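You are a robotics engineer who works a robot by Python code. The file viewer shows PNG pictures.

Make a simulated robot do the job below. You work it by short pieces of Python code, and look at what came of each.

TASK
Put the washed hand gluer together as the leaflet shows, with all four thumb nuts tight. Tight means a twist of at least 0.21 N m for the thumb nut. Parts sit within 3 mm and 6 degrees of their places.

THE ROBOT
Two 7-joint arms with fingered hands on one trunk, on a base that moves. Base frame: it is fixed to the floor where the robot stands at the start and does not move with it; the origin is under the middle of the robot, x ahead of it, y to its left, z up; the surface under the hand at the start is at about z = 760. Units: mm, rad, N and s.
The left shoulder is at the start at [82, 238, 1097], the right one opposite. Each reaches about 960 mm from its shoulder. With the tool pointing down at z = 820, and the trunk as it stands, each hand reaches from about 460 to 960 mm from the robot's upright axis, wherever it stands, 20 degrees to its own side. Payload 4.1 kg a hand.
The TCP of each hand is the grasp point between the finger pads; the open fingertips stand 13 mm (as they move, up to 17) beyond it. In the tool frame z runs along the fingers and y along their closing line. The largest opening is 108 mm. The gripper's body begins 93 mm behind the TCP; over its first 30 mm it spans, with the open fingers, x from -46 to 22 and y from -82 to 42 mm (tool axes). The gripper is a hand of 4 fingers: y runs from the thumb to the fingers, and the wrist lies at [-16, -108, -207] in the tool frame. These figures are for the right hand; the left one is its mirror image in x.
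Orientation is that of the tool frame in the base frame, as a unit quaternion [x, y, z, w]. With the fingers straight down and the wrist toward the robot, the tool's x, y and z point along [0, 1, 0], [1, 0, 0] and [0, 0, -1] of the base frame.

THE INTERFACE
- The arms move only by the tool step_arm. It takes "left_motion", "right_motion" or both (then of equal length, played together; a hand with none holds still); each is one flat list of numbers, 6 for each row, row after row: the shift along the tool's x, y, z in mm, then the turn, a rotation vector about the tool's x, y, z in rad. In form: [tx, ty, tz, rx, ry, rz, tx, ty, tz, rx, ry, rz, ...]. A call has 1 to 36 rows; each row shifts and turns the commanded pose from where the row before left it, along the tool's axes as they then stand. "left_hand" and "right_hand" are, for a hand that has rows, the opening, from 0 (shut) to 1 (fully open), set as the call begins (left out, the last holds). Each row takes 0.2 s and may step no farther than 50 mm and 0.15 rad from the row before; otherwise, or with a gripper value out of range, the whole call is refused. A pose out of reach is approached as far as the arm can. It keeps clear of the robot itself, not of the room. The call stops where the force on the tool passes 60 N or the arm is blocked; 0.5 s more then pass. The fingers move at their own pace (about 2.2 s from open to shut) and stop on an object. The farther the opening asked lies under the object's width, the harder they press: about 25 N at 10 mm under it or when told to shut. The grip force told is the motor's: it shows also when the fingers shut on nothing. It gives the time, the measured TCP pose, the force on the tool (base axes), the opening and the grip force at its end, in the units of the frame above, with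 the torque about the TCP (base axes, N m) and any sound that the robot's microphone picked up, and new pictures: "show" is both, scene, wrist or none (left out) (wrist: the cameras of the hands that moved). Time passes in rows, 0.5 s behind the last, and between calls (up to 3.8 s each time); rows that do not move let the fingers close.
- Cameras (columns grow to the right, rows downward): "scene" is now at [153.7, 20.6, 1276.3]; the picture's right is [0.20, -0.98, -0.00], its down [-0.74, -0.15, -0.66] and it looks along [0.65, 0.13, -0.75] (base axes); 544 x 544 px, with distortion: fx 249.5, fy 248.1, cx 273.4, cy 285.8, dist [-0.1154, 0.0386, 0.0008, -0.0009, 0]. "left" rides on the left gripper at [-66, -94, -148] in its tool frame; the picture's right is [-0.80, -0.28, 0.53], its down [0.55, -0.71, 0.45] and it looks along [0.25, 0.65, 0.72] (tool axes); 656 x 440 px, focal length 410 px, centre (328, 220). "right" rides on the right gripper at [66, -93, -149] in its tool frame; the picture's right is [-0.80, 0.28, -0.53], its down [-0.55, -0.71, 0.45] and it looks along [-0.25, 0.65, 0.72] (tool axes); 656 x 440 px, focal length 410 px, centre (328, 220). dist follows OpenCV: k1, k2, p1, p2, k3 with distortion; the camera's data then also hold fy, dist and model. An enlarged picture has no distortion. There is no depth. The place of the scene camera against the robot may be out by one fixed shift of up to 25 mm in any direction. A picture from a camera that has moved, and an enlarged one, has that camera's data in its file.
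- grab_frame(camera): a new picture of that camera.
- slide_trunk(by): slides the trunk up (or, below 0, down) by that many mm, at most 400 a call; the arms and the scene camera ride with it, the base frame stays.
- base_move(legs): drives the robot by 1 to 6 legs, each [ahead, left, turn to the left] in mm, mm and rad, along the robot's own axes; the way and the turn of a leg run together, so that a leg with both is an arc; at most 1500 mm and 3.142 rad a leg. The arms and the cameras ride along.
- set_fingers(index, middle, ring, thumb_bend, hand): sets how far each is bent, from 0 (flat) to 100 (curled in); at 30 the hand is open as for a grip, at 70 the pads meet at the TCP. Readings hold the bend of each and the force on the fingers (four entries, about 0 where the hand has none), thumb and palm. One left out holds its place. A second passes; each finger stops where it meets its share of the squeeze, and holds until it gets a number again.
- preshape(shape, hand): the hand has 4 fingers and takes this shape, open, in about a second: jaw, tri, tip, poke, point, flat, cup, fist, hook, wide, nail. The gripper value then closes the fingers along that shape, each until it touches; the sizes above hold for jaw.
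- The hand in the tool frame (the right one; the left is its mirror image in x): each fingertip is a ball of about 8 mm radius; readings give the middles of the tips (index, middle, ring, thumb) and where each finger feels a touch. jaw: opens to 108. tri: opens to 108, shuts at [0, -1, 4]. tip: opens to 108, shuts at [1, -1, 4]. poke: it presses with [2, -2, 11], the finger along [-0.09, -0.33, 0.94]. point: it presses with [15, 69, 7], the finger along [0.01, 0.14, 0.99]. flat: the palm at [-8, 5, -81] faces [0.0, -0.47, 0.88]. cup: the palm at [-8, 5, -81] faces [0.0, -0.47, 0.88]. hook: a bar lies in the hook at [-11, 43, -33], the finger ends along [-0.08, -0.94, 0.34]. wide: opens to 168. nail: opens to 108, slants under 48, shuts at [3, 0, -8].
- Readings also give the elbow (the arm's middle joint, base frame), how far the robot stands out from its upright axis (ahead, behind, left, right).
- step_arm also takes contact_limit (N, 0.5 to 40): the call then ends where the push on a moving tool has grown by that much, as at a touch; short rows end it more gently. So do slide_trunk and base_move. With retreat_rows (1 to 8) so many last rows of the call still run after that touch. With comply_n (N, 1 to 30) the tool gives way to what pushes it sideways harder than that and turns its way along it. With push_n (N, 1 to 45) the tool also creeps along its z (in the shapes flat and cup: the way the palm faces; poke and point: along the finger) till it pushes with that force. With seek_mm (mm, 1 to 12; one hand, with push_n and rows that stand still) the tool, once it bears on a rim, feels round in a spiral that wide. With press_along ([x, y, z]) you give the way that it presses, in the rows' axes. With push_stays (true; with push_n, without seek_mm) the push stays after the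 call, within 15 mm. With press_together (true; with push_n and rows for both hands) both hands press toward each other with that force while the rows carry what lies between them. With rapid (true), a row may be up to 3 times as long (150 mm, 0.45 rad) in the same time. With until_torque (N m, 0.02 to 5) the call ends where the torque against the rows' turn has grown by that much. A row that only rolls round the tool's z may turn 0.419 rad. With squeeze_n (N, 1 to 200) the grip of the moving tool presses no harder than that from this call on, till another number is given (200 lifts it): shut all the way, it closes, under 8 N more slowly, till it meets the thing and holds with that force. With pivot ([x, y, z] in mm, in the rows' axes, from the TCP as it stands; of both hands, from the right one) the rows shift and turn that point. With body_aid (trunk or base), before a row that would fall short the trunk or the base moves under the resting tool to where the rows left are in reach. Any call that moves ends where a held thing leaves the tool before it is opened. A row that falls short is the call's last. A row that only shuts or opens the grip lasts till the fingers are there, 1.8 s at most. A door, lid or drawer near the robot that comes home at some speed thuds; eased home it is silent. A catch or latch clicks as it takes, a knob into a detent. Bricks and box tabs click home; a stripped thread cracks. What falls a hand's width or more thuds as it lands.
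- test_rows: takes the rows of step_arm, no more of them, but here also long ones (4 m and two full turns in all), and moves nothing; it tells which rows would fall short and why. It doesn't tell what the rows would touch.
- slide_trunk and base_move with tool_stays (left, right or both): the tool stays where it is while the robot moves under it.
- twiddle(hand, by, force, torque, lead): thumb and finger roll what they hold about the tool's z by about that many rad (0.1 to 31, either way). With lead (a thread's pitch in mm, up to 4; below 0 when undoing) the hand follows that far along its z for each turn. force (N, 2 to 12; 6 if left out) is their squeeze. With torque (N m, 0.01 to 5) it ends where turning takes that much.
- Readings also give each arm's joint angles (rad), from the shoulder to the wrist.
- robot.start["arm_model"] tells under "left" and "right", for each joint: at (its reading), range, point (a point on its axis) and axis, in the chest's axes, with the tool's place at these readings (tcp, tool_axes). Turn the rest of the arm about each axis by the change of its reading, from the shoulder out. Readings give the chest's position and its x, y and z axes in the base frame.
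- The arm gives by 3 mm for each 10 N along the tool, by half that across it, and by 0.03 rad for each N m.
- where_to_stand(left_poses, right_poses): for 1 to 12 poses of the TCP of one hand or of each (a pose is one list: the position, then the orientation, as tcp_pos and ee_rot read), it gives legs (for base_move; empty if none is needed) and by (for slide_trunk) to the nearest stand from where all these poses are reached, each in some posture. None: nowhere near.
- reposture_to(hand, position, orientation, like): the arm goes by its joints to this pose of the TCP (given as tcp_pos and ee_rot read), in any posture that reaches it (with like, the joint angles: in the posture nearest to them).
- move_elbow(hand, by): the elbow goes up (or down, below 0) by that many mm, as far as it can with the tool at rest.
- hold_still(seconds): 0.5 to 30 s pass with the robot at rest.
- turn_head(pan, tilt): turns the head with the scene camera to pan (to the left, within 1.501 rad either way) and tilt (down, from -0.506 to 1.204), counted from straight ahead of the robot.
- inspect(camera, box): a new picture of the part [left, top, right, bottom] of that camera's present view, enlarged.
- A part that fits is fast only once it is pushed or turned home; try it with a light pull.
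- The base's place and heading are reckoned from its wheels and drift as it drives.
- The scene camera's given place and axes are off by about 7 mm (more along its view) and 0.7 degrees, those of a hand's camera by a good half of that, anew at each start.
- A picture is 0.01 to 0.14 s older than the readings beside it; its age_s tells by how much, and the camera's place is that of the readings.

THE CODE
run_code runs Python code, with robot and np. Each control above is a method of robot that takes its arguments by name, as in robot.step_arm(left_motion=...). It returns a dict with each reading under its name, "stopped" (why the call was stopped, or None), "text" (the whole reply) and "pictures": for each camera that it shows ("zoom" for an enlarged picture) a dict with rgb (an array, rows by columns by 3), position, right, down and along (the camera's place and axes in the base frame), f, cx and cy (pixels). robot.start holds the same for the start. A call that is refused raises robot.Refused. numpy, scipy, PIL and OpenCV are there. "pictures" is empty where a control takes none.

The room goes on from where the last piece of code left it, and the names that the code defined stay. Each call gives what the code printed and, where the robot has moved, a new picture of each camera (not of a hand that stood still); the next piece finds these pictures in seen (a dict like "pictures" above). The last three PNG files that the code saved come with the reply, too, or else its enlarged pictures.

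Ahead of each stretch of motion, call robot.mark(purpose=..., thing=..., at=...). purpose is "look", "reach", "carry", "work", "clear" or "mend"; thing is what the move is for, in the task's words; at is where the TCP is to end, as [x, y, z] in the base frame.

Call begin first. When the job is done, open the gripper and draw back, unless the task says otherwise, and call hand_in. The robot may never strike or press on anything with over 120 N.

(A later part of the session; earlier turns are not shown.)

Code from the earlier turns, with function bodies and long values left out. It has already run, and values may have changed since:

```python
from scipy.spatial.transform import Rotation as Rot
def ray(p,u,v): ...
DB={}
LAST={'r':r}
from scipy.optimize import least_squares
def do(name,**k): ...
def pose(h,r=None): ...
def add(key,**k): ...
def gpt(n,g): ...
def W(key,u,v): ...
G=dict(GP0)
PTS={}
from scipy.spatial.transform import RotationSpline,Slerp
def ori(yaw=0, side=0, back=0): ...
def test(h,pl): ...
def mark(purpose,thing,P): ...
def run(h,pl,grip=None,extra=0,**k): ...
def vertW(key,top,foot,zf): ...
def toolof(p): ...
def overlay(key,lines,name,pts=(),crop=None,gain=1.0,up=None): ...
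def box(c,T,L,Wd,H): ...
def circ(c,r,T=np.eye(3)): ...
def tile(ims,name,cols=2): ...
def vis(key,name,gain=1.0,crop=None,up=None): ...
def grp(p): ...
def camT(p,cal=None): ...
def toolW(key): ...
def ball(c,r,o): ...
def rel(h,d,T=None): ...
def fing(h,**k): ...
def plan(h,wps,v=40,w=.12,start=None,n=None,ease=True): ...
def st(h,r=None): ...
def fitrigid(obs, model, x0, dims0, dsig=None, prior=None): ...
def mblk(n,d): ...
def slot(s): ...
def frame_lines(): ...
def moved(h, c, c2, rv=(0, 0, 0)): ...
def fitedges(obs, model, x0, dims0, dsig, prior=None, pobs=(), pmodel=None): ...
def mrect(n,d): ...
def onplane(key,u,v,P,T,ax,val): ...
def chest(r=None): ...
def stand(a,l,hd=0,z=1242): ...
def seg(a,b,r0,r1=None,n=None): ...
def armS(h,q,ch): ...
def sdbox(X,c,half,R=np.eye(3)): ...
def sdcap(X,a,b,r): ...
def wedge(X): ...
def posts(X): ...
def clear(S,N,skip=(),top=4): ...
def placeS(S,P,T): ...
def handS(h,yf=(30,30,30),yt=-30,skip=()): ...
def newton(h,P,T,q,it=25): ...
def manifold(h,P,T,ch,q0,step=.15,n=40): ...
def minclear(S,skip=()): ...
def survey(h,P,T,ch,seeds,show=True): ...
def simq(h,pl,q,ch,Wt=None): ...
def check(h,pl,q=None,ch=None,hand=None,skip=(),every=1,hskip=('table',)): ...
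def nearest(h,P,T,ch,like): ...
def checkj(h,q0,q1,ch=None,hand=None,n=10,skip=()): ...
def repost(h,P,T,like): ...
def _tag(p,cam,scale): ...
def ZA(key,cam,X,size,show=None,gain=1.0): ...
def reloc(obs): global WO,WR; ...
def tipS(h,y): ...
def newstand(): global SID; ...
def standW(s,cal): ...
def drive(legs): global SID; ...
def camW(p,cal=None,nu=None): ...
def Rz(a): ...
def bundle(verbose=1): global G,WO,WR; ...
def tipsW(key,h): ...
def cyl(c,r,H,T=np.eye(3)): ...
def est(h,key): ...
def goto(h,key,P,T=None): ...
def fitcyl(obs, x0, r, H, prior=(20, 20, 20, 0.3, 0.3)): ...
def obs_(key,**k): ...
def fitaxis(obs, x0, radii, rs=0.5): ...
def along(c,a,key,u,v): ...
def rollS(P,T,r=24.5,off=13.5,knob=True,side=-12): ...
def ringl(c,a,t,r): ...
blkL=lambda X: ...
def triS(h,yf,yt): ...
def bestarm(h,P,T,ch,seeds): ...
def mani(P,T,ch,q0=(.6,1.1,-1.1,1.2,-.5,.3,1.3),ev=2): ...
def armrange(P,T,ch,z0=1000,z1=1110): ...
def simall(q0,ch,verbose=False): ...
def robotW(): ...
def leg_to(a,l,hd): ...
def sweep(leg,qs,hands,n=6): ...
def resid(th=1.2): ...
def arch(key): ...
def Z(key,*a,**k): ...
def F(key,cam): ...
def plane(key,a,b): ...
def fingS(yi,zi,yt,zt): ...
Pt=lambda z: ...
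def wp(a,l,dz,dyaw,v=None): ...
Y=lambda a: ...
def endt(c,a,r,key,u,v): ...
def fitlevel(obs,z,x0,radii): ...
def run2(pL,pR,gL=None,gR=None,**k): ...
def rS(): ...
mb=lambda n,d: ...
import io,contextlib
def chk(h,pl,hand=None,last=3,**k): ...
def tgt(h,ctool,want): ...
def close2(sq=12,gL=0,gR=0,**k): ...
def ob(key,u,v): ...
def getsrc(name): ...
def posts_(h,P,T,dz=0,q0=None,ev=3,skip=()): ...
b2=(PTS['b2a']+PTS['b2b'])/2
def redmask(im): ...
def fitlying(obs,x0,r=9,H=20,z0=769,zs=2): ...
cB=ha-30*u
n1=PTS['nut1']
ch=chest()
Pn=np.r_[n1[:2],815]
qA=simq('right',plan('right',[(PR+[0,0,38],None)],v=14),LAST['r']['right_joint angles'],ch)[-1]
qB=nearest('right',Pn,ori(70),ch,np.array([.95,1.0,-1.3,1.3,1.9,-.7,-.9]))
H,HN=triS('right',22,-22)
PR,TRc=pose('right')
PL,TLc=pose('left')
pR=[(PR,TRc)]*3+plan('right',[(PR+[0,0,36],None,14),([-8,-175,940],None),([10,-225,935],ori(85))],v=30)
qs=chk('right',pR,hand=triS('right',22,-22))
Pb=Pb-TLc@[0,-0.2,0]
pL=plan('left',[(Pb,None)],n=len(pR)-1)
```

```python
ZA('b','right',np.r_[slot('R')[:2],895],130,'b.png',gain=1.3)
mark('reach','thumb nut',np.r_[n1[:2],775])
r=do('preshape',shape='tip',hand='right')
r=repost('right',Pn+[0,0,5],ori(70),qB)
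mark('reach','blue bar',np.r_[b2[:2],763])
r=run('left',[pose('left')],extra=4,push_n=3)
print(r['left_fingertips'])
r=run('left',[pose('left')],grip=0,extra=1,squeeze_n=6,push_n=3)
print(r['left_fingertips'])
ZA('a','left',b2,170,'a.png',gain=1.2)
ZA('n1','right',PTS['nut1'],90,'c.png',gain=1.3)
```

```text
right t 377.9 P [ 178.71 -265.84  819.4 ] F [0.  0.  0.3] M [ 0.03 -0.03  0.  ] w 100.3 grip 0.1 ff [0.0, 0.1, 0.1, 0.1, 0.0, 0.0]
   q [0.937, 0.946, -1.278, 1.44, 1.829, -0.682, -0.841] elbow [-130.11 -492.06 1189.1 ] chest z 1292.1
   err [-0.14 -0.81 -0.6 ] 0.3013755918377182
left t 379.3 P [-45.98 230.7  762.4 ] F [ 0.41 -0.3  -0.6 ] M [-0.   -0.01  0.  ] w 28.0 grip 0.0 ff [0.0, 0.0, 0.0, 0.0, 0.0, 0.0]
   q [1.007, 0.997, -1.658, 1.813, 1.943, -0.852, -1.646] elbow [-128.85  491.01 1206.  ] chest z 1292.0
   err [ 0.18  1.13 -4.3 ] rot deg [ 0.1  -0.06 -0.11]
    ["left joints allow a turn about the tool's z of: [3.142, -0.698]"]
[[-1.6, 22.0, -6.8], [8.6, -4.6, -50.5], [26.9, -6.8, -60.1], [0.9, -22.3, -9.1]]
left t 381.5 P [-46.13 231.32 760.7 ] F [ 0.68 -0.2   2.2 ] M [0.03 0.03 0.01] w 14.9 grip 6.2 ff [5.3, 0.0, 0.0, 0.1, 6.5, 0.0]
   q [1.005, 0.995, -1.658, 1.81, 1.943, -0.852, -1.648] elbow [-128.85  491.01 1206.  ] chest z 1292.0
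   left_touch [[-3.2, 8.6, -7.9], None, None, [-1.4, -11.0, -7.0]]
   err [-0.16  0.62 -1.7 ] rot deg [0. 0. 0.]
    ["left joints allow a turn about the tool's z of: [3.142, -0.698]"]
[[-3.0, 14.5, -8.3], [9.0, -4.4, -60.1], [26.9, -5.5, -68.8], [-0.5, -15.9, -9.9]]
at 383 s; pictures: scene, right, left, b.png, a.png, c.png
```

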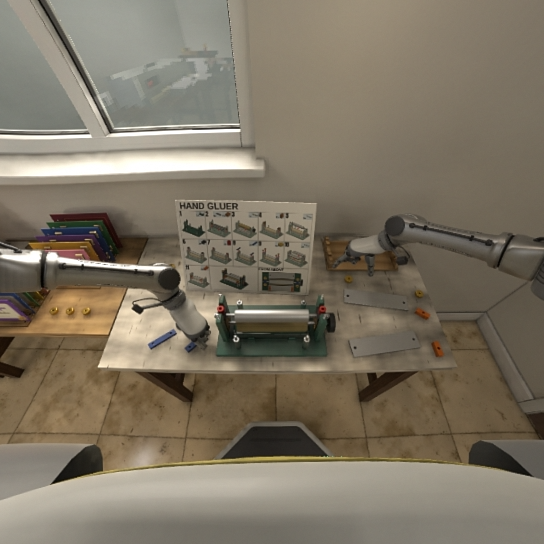

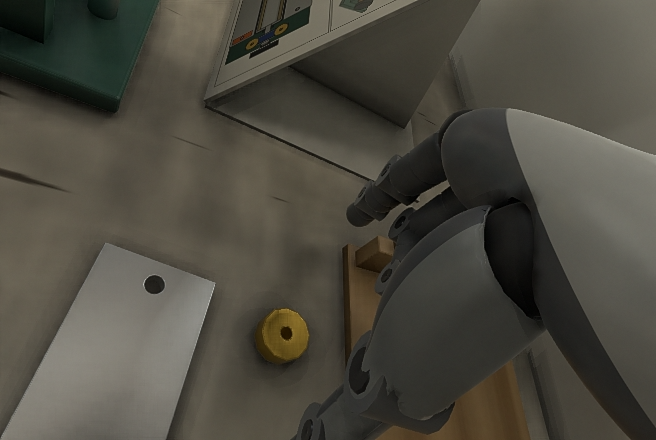

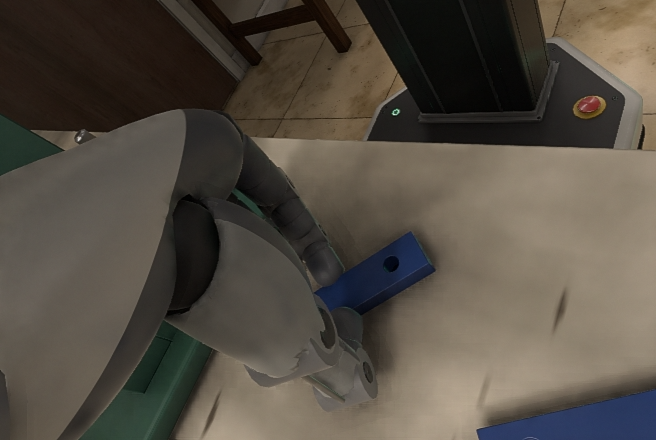

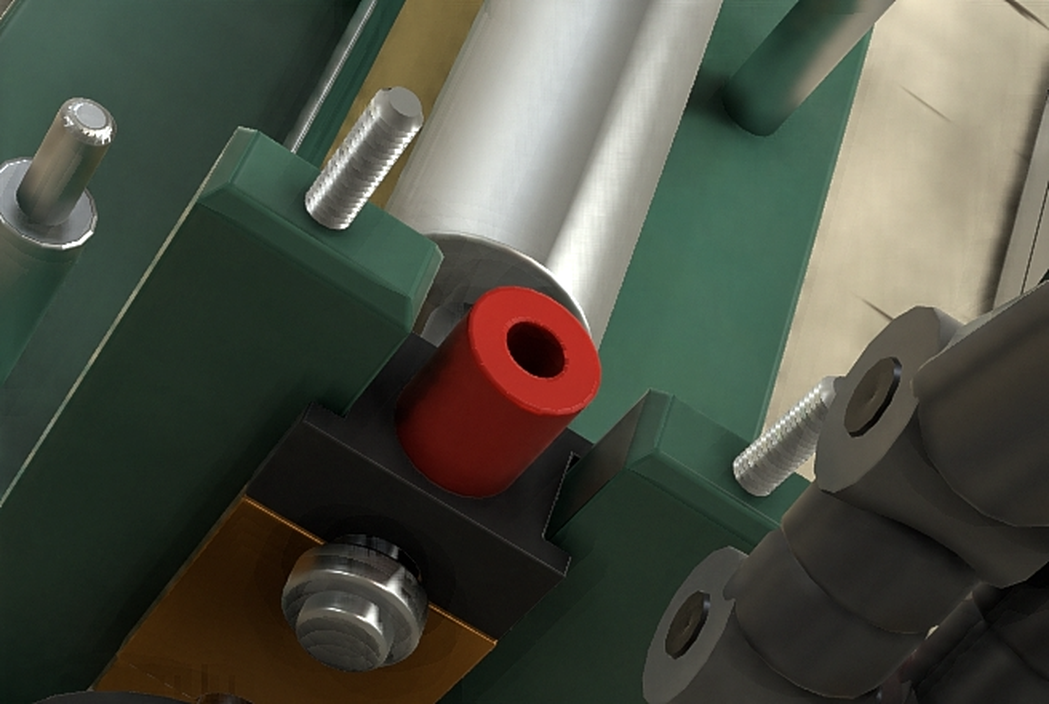

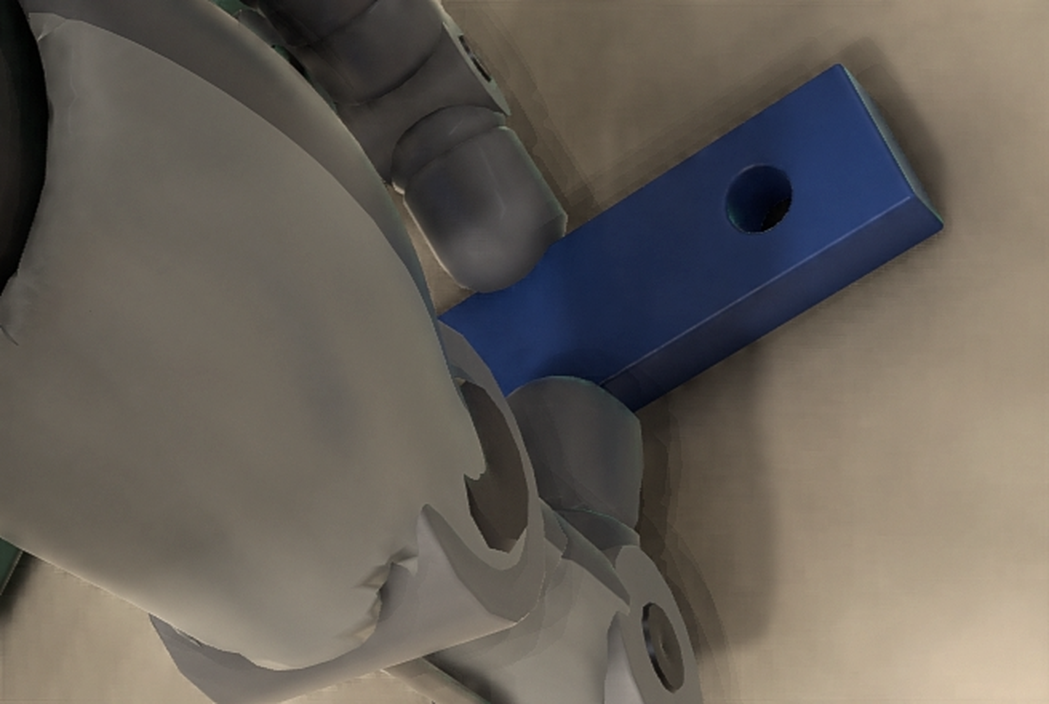

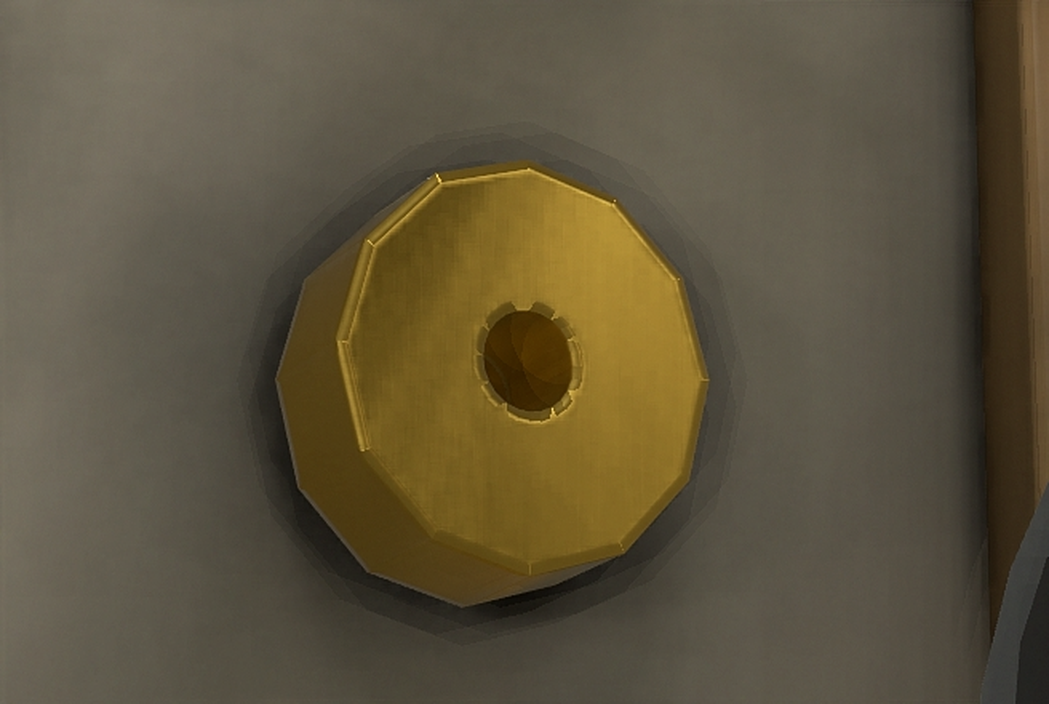

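```python
add('b',stud_RF=(403,104),pin_RF=(88,118),slvR=(537,349));add('s',slvR=(543,535),stud_RB=(543,346),stud_RF=(580,614),pin_RB=(294,432),pin_RF=(344,904));bundle(0);print('sleeve R top',PTS['slvR'])
BX=[300,215,450,335]
Z('h0','left',BX,'a.png',gain=1.3)
PL,TLc=pose('left')
mark('carry','blue bar',PL+[0,0,16])
r=run('left',plan('left',[(PL+[0,0,17],None)],n=2,ease=False),extra=0);print(r['left_fingertips'])
Z('h1','left',BX,'b.png',gain=1.3)
def bluem(key):
    im=DB[key]['rgb'].astype(float);m=(im[...,2]>1.35*im[...,0])&(im[...,2]>25);yy,xx=np.nonzero(m);return m.sum(),xx.mean().round(2),yy.mean().round(2),xx.max(),yy.min()
print(bluem('h0'),bluem('h1'))
```

```text
sleeve R top [ -14.75 -127.23  897.69]
left t 386.6 P [-45.46 229.94 776.9 ] F [ 0.31  0.19 -0.1 ] M [-0.03  0.01  0.01] w 13.8 grip 6.1 ff [4.1, 0.1, 0.0, 0.0, 4.5, 0.0]
   q [1.023, 1.021, -1.649, 1.85, 1.943, -0.862, -1.623] elbow [-131.01  494.76 1215.5 ] chest z 1291.9
   left_touch [[-0.1, 7.8, -4.3], None, None, [3.0, -9.5, -1.6]]
   err [ 0.68 -1.41 -0.8 ] rot deg [-0. -0.  0.]
    ["left joints allow a turn about the tool's z of: [3.142, -0.698]"]
[[-3.0, 13.5, -8.8], [8.9, -1.5, -63.8], [27.3, -3.3, -71.2], [-1.0, -14.7, -8.3]]
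(np.int64(61369), np.float64(340.3), np.float64(227.23), np.int64(549), np.int64(60)) (np.int64(54598), np.float64(351.18), np.float64(243.74), np.int64(559), np.int64(101))
at 387 s; pictures: scene, left, a.png, b.png
```

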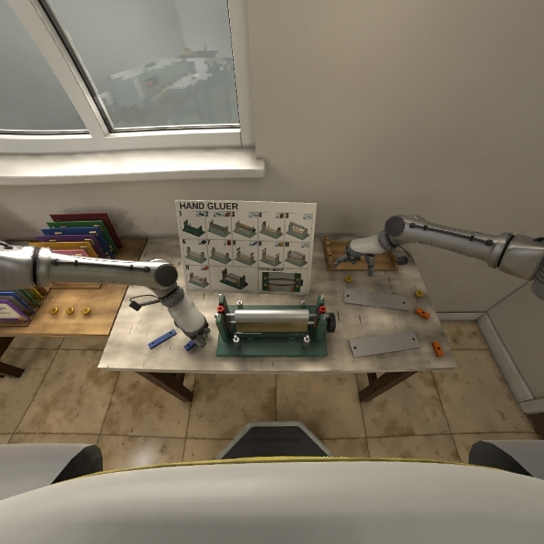

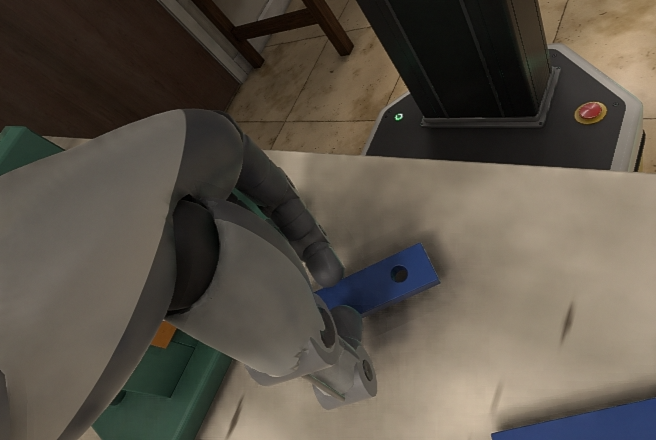

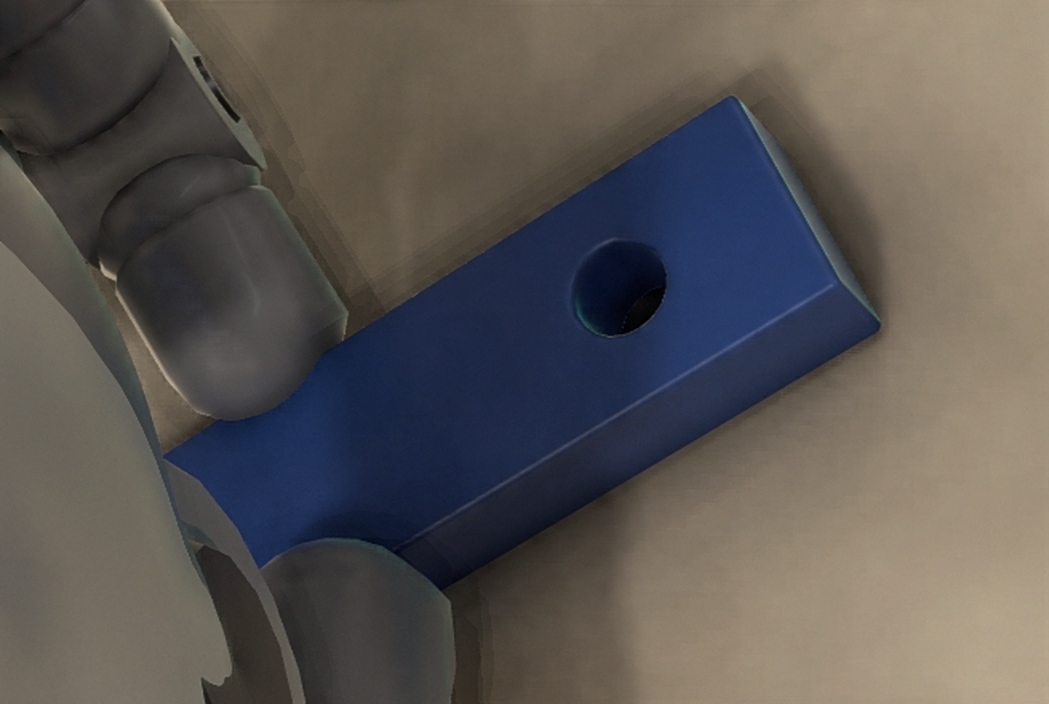

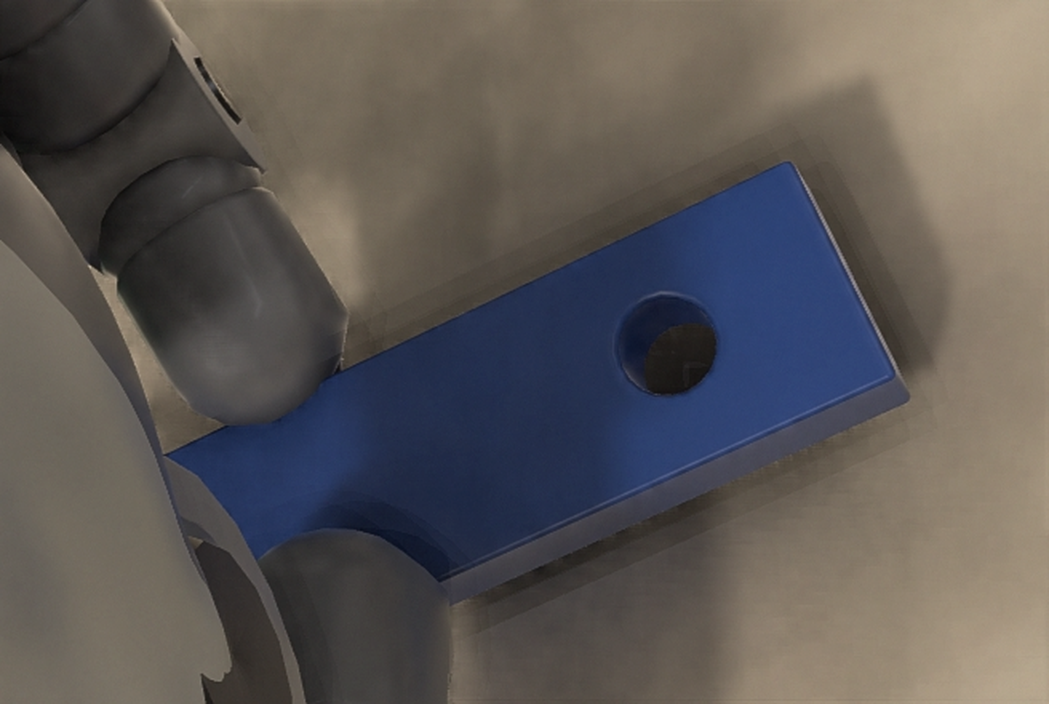

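```python
Z('h2','left',BX,'a.png',gain=1.3);print(bluem('h2'))
ZA('s','scene',b2+[0,0,10],70,'c.png',gain=1.1)
# bar model: x along bar (+ toward the hole seen by the hand camera), y toward index, z up from top face
def mbar(n,d):
    L,Wd,Hh=43.5,8.6,8.3
    return {'hole':(30,0,0),'hole2':(-30,0,0),'ci':(L,Wd,0),'ct':(L,-Wd,0),'ctb':(L,-Wd,-Hh),'cib':(L,Wd,-Hh),'di':(-L,Wd,0),'dt':(-L,-Wd,0),'dtb':(-L,-Wd,-Hh),'dib':(-L,Wd,-Hh),'holeb':(30,0,-Hh)}[n]
def fitbar(pts,edges,c0,R0,prior=(3,3,3,.4,.2,.2)):
    rp=[(ray(*W(k,u,v)),n) for k,n,u,v in pts];re_=[(ray(*W(k,u,v)),n) for k,n,u,v in edges]
    def res(x):
        R=R0@Rot.from_rotvec(x[3:]).as_matrix();o=[]
        for (p,d),n in rp:e=x[:3]+R@np.array(mbar(n,0),float)-p;o+=list((e-d*(e@d))/.2)
        for (p,d),n in re_:
            q=x[:3]+R@np.array(mbar(n,0),float);m=np.cross(d,R[:,0]);o.append((q-p)@m/np.linalg.norm(m)/.15)
        return np.r_[o,(x-np.r_[c0,0,0,0])/prior]
    s=least_squares(res,np.r_[c0,0,0,0]);sd=np.sqrt(np.diag(np.linalg.inv(s.jac.T@s.jac)))
    R=R0@Rot.from_rotvec(s.x[3:]).as_matrix()
    print('centre',s.x[:3],'roll/pitch/yaw',np.degrees(s.x[3:]),'sd',sd[:3],np.degrees(sd[3:]),'rms',np.sqrt(np.mean(s.fun[:-6]**2)).round(2));return s.x[:3],R
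def barR(T):return np.array([-T[:,0],T[:,1],-T[:,2]]).T
P,T=toolW('h0');print(np.linalg.det(barR(T)))
c,R=fitbar([('h0','hole',619,287),('h0','ci',735,97),('h0','ct',836,285),('h0','ctb',880,327)],[('h0','ci',400,305),('h0','ci',190,441),('h0','ct',420,537),('h0','ctb',460,577)],P+T@[0,0,-8],barR(T));print(T.T@(c-P))
P,T=toolW('h1')
c,R=fitbar([('h1','hole',666,343),('h1','ci',791,162),('h1','ct',892,376),('h1','ctb',909,400)],[('h1','ci',400,345),('h1','ci',190,443),('h1','ct',470,568),('h1','ctb',480,592)],P+T@[0,0,-8],barR(T));print(T.T@(c-P))
```

```text
(np.int64(53871), np.float64(355.62), np.float64(248.12), np.int64(563), np.int64(109))
1.0
centre [-45.08 231.83 771.1 ] roll/pitch/yaw [ 1.24 -1.38 -1.47] sd [0.4  0.59 1.11] [1.05 1.34 0.81] rms 0.38
[-0.84 -1.64 -8.57]
centre [-42.64 233.33 784.07] roll/pitch/yaw [13.22  6.45 -4.83] sd [0.33 0.56 1.07] [1.15 1.54 0.69] rms 0.48
[-1.1  -3.14 -7.69]
at 390 s; pictures: a.png, c.png
```

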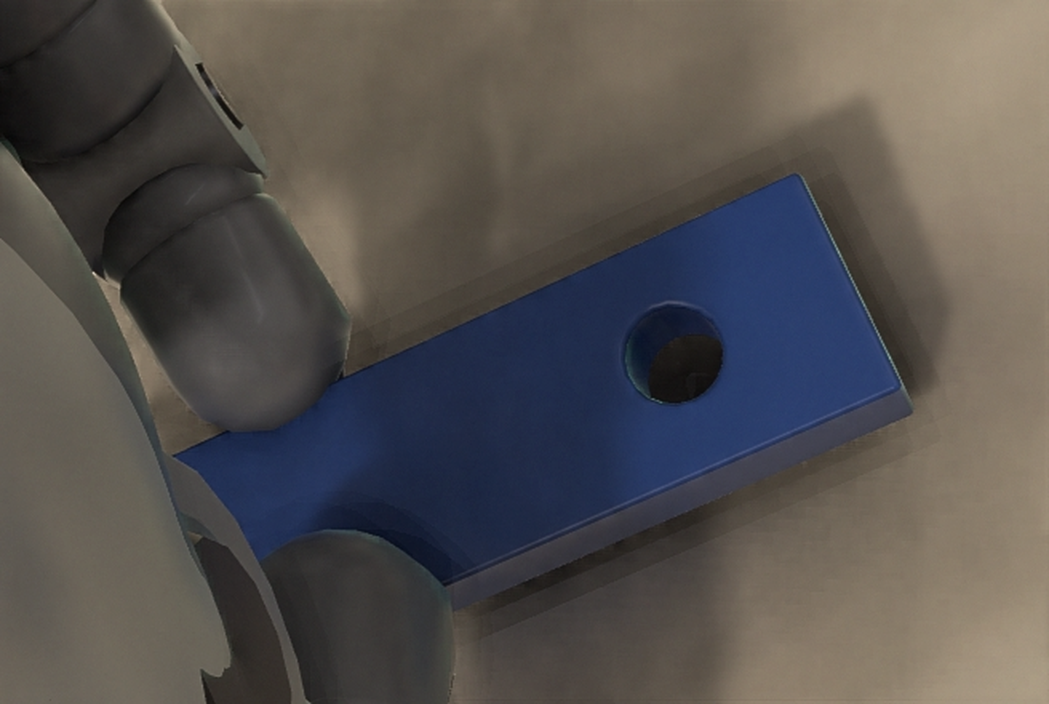

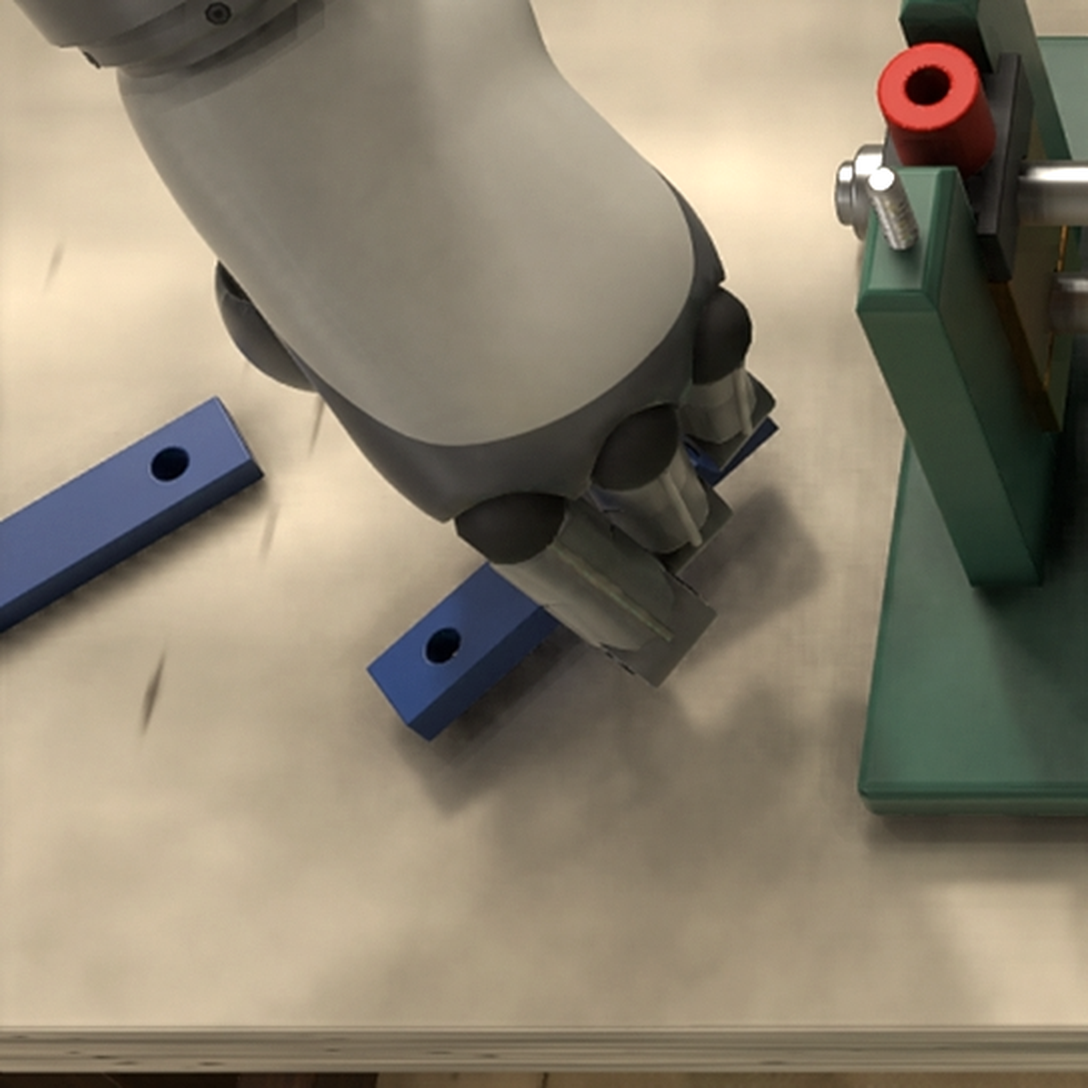

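```python
add('s',b1b=(169,464),stud_LF=(881,180),slvL=(928,85));bundle(0)
P,T=toolW('h2')
c,R=fitbar([('h2','hole',674,353),('h2','ci',797,174),('h2','ct',898,387),('h2','ctb',913,411),('s','hole2',None,None)][:4]+[('s','hole',443,646),('s','ct',367,670),('s','ci',411,727),('s','cib',430,741)],[('h2','ci',400,351),('h2','ci',190,448),('h2','ct',470,573),('h2','ctb',480,597),('s','ct',480,571),('s','ci',535,612),('s','cib',545,632)],P+T@[0,0,-8],barR(T))
CB=T.T@(c-P);RB=T.T@R;print(CB)
Rt=Rz(G['gyaw'])@np.diag([-1,-1,1.])
TB=Rt@RB.T;PB=np.r_[slot('R')[:2],934]-TB@CB;print(PB,TB.round(2))
PL,TLc=pose('left')
mid=Rot.from_matrix([TLc,TB]);Tm=Slerp([0,1],mid)(.6).as_matrix()
pl=plan('left',[(PL+[0,3,35],None,18),([-35,232,900],Tm),([-15,170,958],TB),([-13,0,962],TB),(PB+[0,25,20],TB,25),(PB,TB,10)],v=35)
b=io.StringIO()
with contextlib.redirect_stdout(b): q2=check('left',pl,hand=tipS('left',15),every=2)
print(b.getvalue());test('left',pl)
```

```text
centre [-44.37 231.17 778.74] roll/pitch/yaw [11.25  9.   -4.63] sd [0.08 0.1  0.16] [0.7  0.34 0.18] rms 1.67
[-0.81 -0.4  -2.47]
[ -13.6  -127.24  931.41] [[ 0.99  0.05 -0.16]
 [ 0.09 -0.98  0.19]
 [-0.15 -0.2  -0.97]]
0 [-45. 230. 777.] [ 1.02  1.02 -1.65  1.85  1.94 -0.86 -1.62] lim4 0.66 el [-128.  496. 1215.] (115, 'wrist', 'posts') (19, 'palm', 'silver') 
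2 [-45. 232. 800.] [ 1.05  1.06 -1.64  1.9   1.96 -0.88 -1.61] lim4 0.62 el [-130.  502. 1230.] (132, 'wrist', 'posts') (27, 'curled', 'posts') 
4 [-44. 233. 841.] [ 1.12  1.13 -1.65  2.    1.95 -0.85 -1.41] lim4 0.51 el [-137.  516. 1262.] (164, 'wrist', 'posts') (31, 'curled', 'posts') 
6 [-39. 232. 878.] [ 1.19  1.2  -1.67  2.1   1.9  -0.78 -1.1 ] lim4 0.42 el [-145.  525. 1293.] (195, 'wrist', 'posts') (45, 'curled', 'posts') 
8 [-29. 224. 920.] [ 1.29  1.24 -1.69  2.18  1.82 -0.74 -0.75] lim4 0.34 el [-148.  527. 1323.] (224, 'wrist', 'posts') (45, 'index', 'posts') 
10 [-15. 173. 958.] [ 1.4   1.18 -1.71  2.23  1.66 -0.72 -0.27] lim4 0.28 el [-123.  503. 1342.] (236, 'wrist', 'posts') (37, 'index', 'posts') 
12 [-14. 106. 961.] [ 1.43  1.03 -1.71  2.22  1.55 -0.71 -0.05] lim4 0.29 el [ -84.  461. 1333.] (223, 'wrist', 'posts') (47, 'thumb', 'posts') 
14 [-13.  38. 962.] [ 1.45  0.86 -1.69  2.17  1.47 -0.72  0.12] lim4 0.34 el [ -50.  409. 1321.] (226, 'wrist', 'posts') (70, 'index', 'silver') 
16 [-13. -19. 962.] [ 1.47  0.73 -1.67  2.11  1.44 -0.74  0.22] lim4 0.41 el [ -28.  361. 1312.] (240, 'wrist', 'posts') (70, 'index', 'silver') 
18 [-13. -68. 958.] [ 1.48  0.6  -1.65  2.03  1.42 -0.75  0.28] lim4 0.49 el [ -14.  317. 1302.] (240, 'wrist', 'leaflet') (55, 'index', 'posts') 
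20 [ -14. -104.  951.] [ 1.49  0.51 -1.65  1.95  1.42 -0.75  0.31] lim4 0.56 el [  -8.  282. 1292.] (228, 'wrist', 'posts') (32, 'index', 'posts') 
22 [ -14. -120.  939.] [ 1.47  0.46 -1.65  1.91  1.4  -0.75  0.31] lim4 0.61 el [  -6.  266. 1282.] (212, 'wrist', 'posts') (25, 'index', 'posts') 
24 [ -14. -127.  931.] [ 1.47  0.44 -1.66  1.88  1.39 -0.75  0.31] lim4 0.63 el [  -6.  258. 1276.] (203, 'wrist', 'posts') (24, 'index', 'posts') 

24 rows: every row is in reach
left fingertips at the last pose, as now bent (base frame): [[617.0, -33.0, 936.0], [633.0, -20.0, 992.0], [650.0, -10.0, 997.0], [607.0, -8.0, 943.0]]
at 392 s; pictures: scene
```

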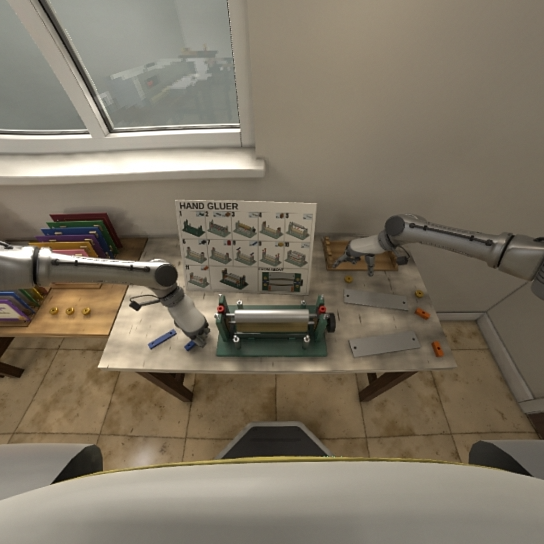

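```python
CB=np.array([-1,-2.0,-6.2]);RB=barR(np.eye(3))@Rot.from_rotvec(np.radians([12,7.8,-4.7])).as_matrix()
TB=Rt@RB.T;PB=np.r_[slot('R')[:2],936]-TB@CB
PL,TLc=pose('left');Tm=Slerp([0,1],Rot.from_matrix([TLc,TB]))(.6).as_matrix()
pl=plan('left',[(PL+[0,3,35],None,18),([-35,232,895],Tm),([-15,175,950],TB),([-13,0,952],TB),(PB+[0,25,16],TB,25),(PB,TB,10)],v=38)
mark('carry','blue bar',PB)
r=run('left',pl);print(r['left_fingertips'])
Z('h3','left',[285,205,495,375],'a.png',gain=1.3)
ZA('s','scene',np.r_[slot('R')[:2],920],70,'b.png',gain=1.2)
ZA('r','right',np.r_[slot('R')[:2],920],160,'c.png',gain=1.3)
```

```text
left t 398.8 P [ -12.94 -127.23  929.3 ] F [-0.48  0.88 -0.4 ] M [-0.   -0.01  0.01] w 10.6 grip 5.9 ff [4.7, 0.0, 0.0, 0.0, 4.4, 0.1]
   q [1.44, 0.431, -1.653, 1.887, 1.332, -0.773, 0.333] elbow [  -6.26  259.86 1272.9 ] chest z 1298.0
   left_touch [[2.3, 8.9, 0.0], None, None, [3.0, -8.9, -1.3]]
   err [ 0.86  0.77 -0.14] rot deg [-0.05 -0.1  -0.02]
    ["left joints allow a turn about the tool's z of: [2.967, -2.618]"]
[[-2.6, 12.5, -7.3], [8.9, -1.5, -63.8], [27.3, -3.3, -71.2], [-1.1, -13.8, -8.9]]
at 402 s; pictures: scene, left, a.png, b.png, c.png
```

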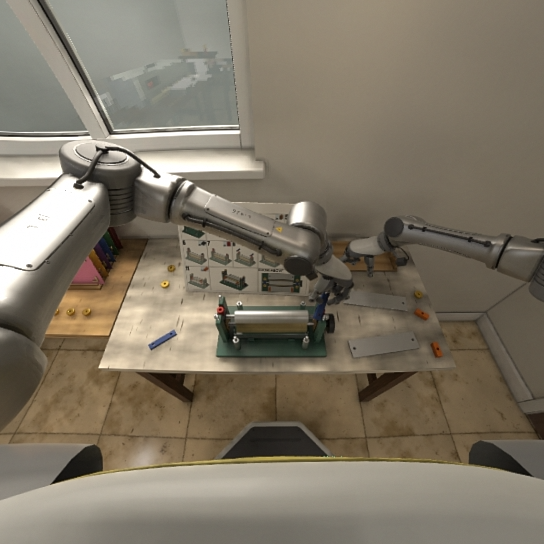

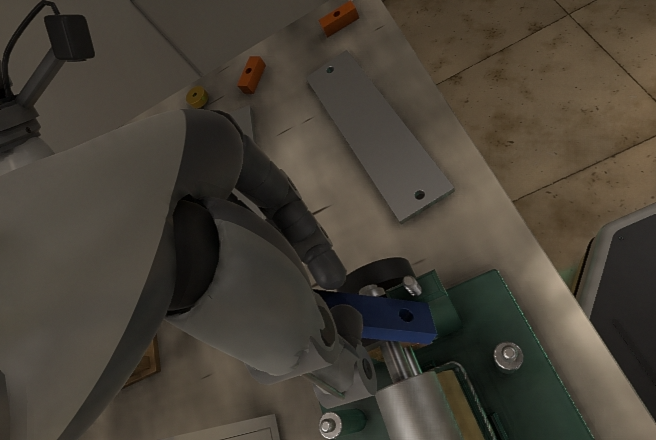

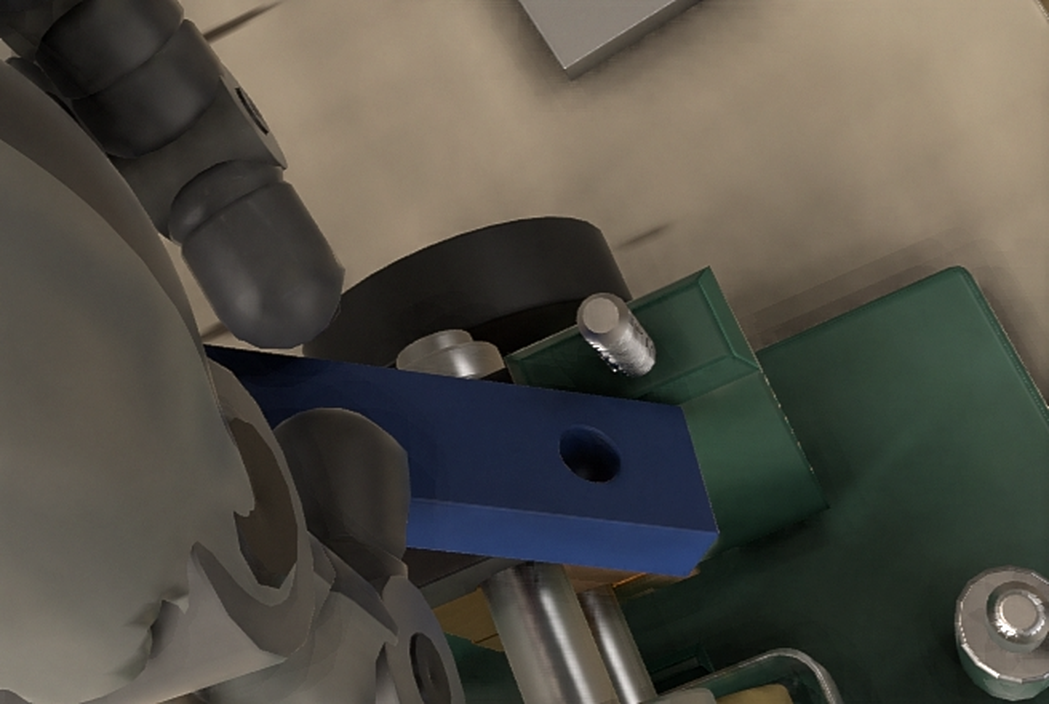

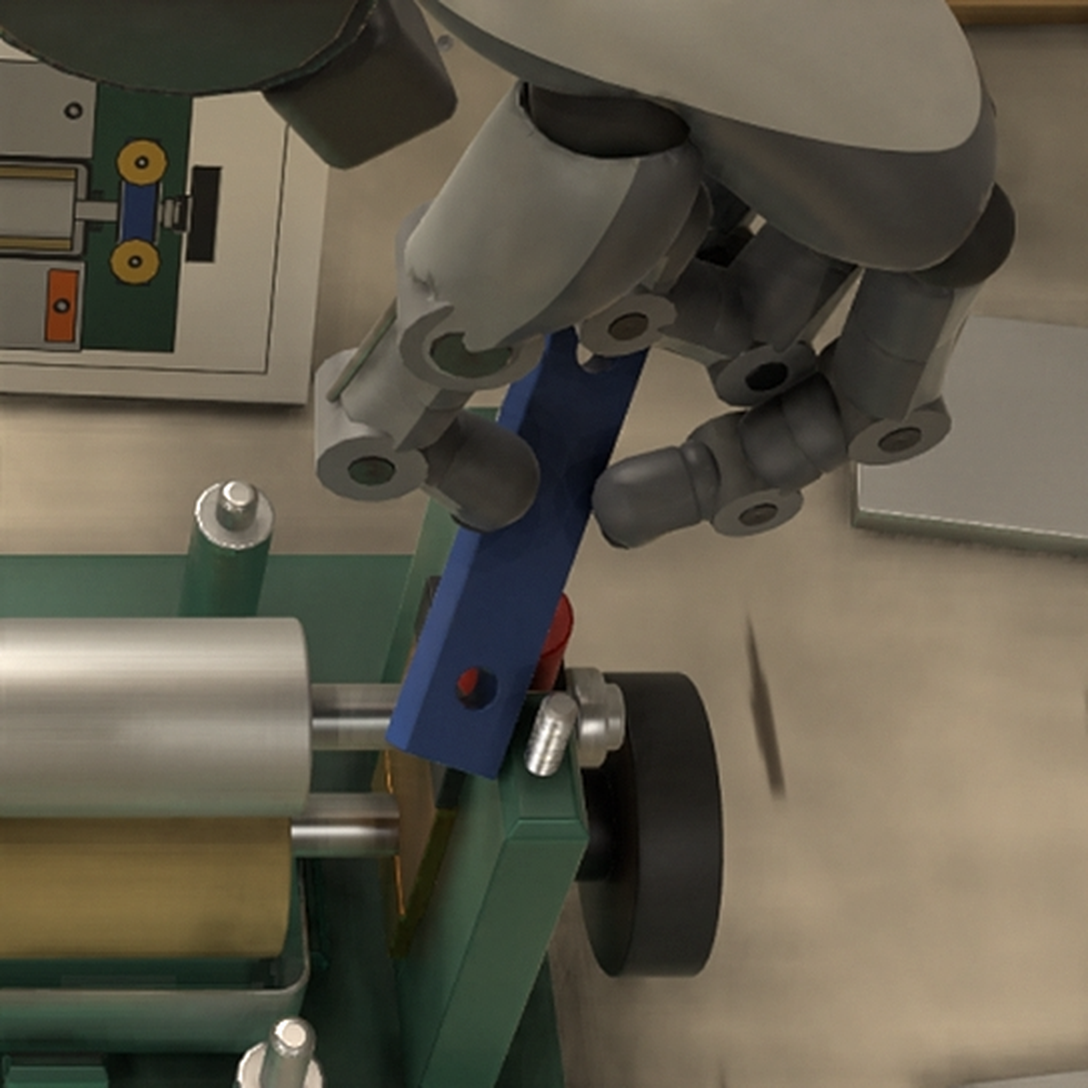

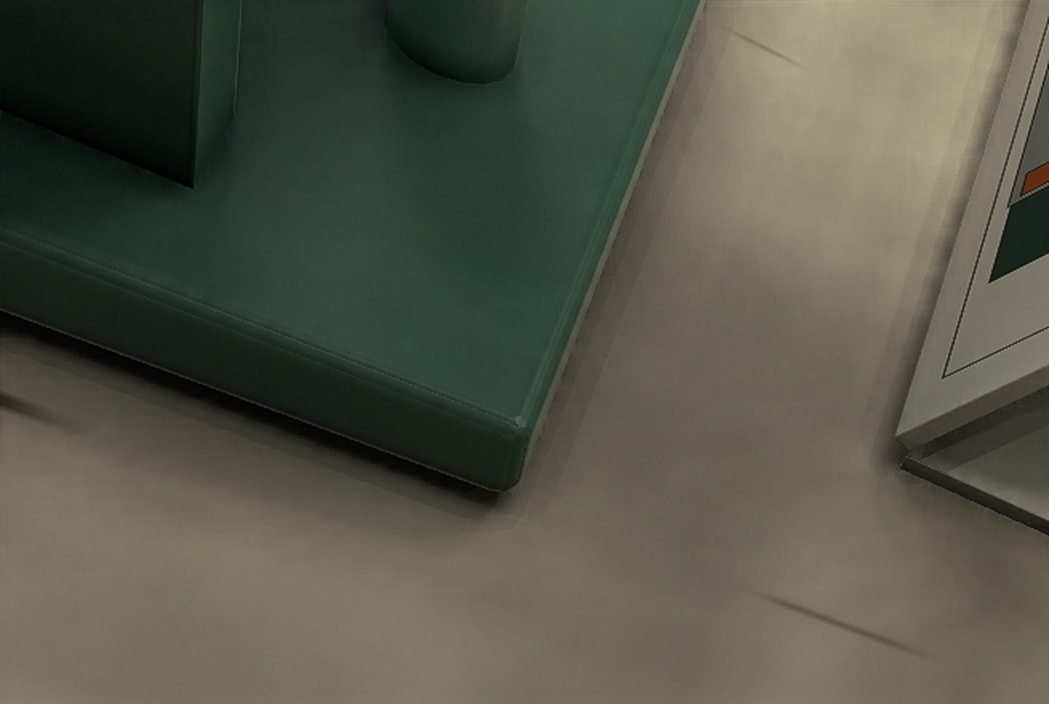

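```python
add('h3',stud_RF=(599,314),pin_RF=(1019,610))
add('s',stud_RF=(557,708),pin_RB=(237,492),pin_RF=(292,1035))
bundle(0)
P,T=toolW('h3')
c,R=fitbar([('h3','hole',590,453),('h3','ci',681,405),('h3','ct',718,533),('h3','ctb',690,576),('s','hole',476,688),('s','ct',408,752),('s','ci',496,779),('s','ctb',387,743)],
 [('h3','ci',210,345),('h3','ci',500,384),('h3','ct',412,499),('h3','ctb',407,547),('s','ci',640,380),('s','ci',560,600),('s','ct',480,535),('s','ctb',455,540),('s','ctb',500,415)],P+T@[0,0,-3],Rt,prior=(5,5,5,.6,.6,.6))
print('in tool',T.T@(c-P),np.degrees(Rot.from_matrix(barR(T).T@R).as_rotvec()))
for n in ['hole','hole2','ci','cib','ctb','dib','dtb']:print(n,(c+R@np.array(mbar(n,0),float)).round(1))
print(gpt('stud_RF',G),gpt('stud_RB',G))
Z('h4','left',[285,205,495,375],'a.png',gain=1.3)
ZA('s4','scene',np.r_[slot('R')[:2],920],70,'b.png',gain=1.2)
```

```text
centre [ -13.05 -126.05  925.44] roll/pitch/yaw [-19.    38.81 -14.32] sd [0.22 0.12 0.36] [0.62 0.61 0.29] rms 1.65
in tool [ 0.47 -0.28  4.32] [ -6.99  48.39 -13.43]
hole [ -35.5 -115.9  908.4]
hole2 [   9.4 -136.2  942.5]
ci [ -46.7 -119.2  897.4]
cib [ -41.3 -117.5  891.4]
ctb [ -39.2 -101.7  897.9]
dib [  23.9 -146.9  940.9]
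dtb [  26.  -131.1  947.4]
[ -44.02 -127.15  918.48] [  15.98 -127.74  918.48]
at 405 s; pictures: a.png, b.png
```

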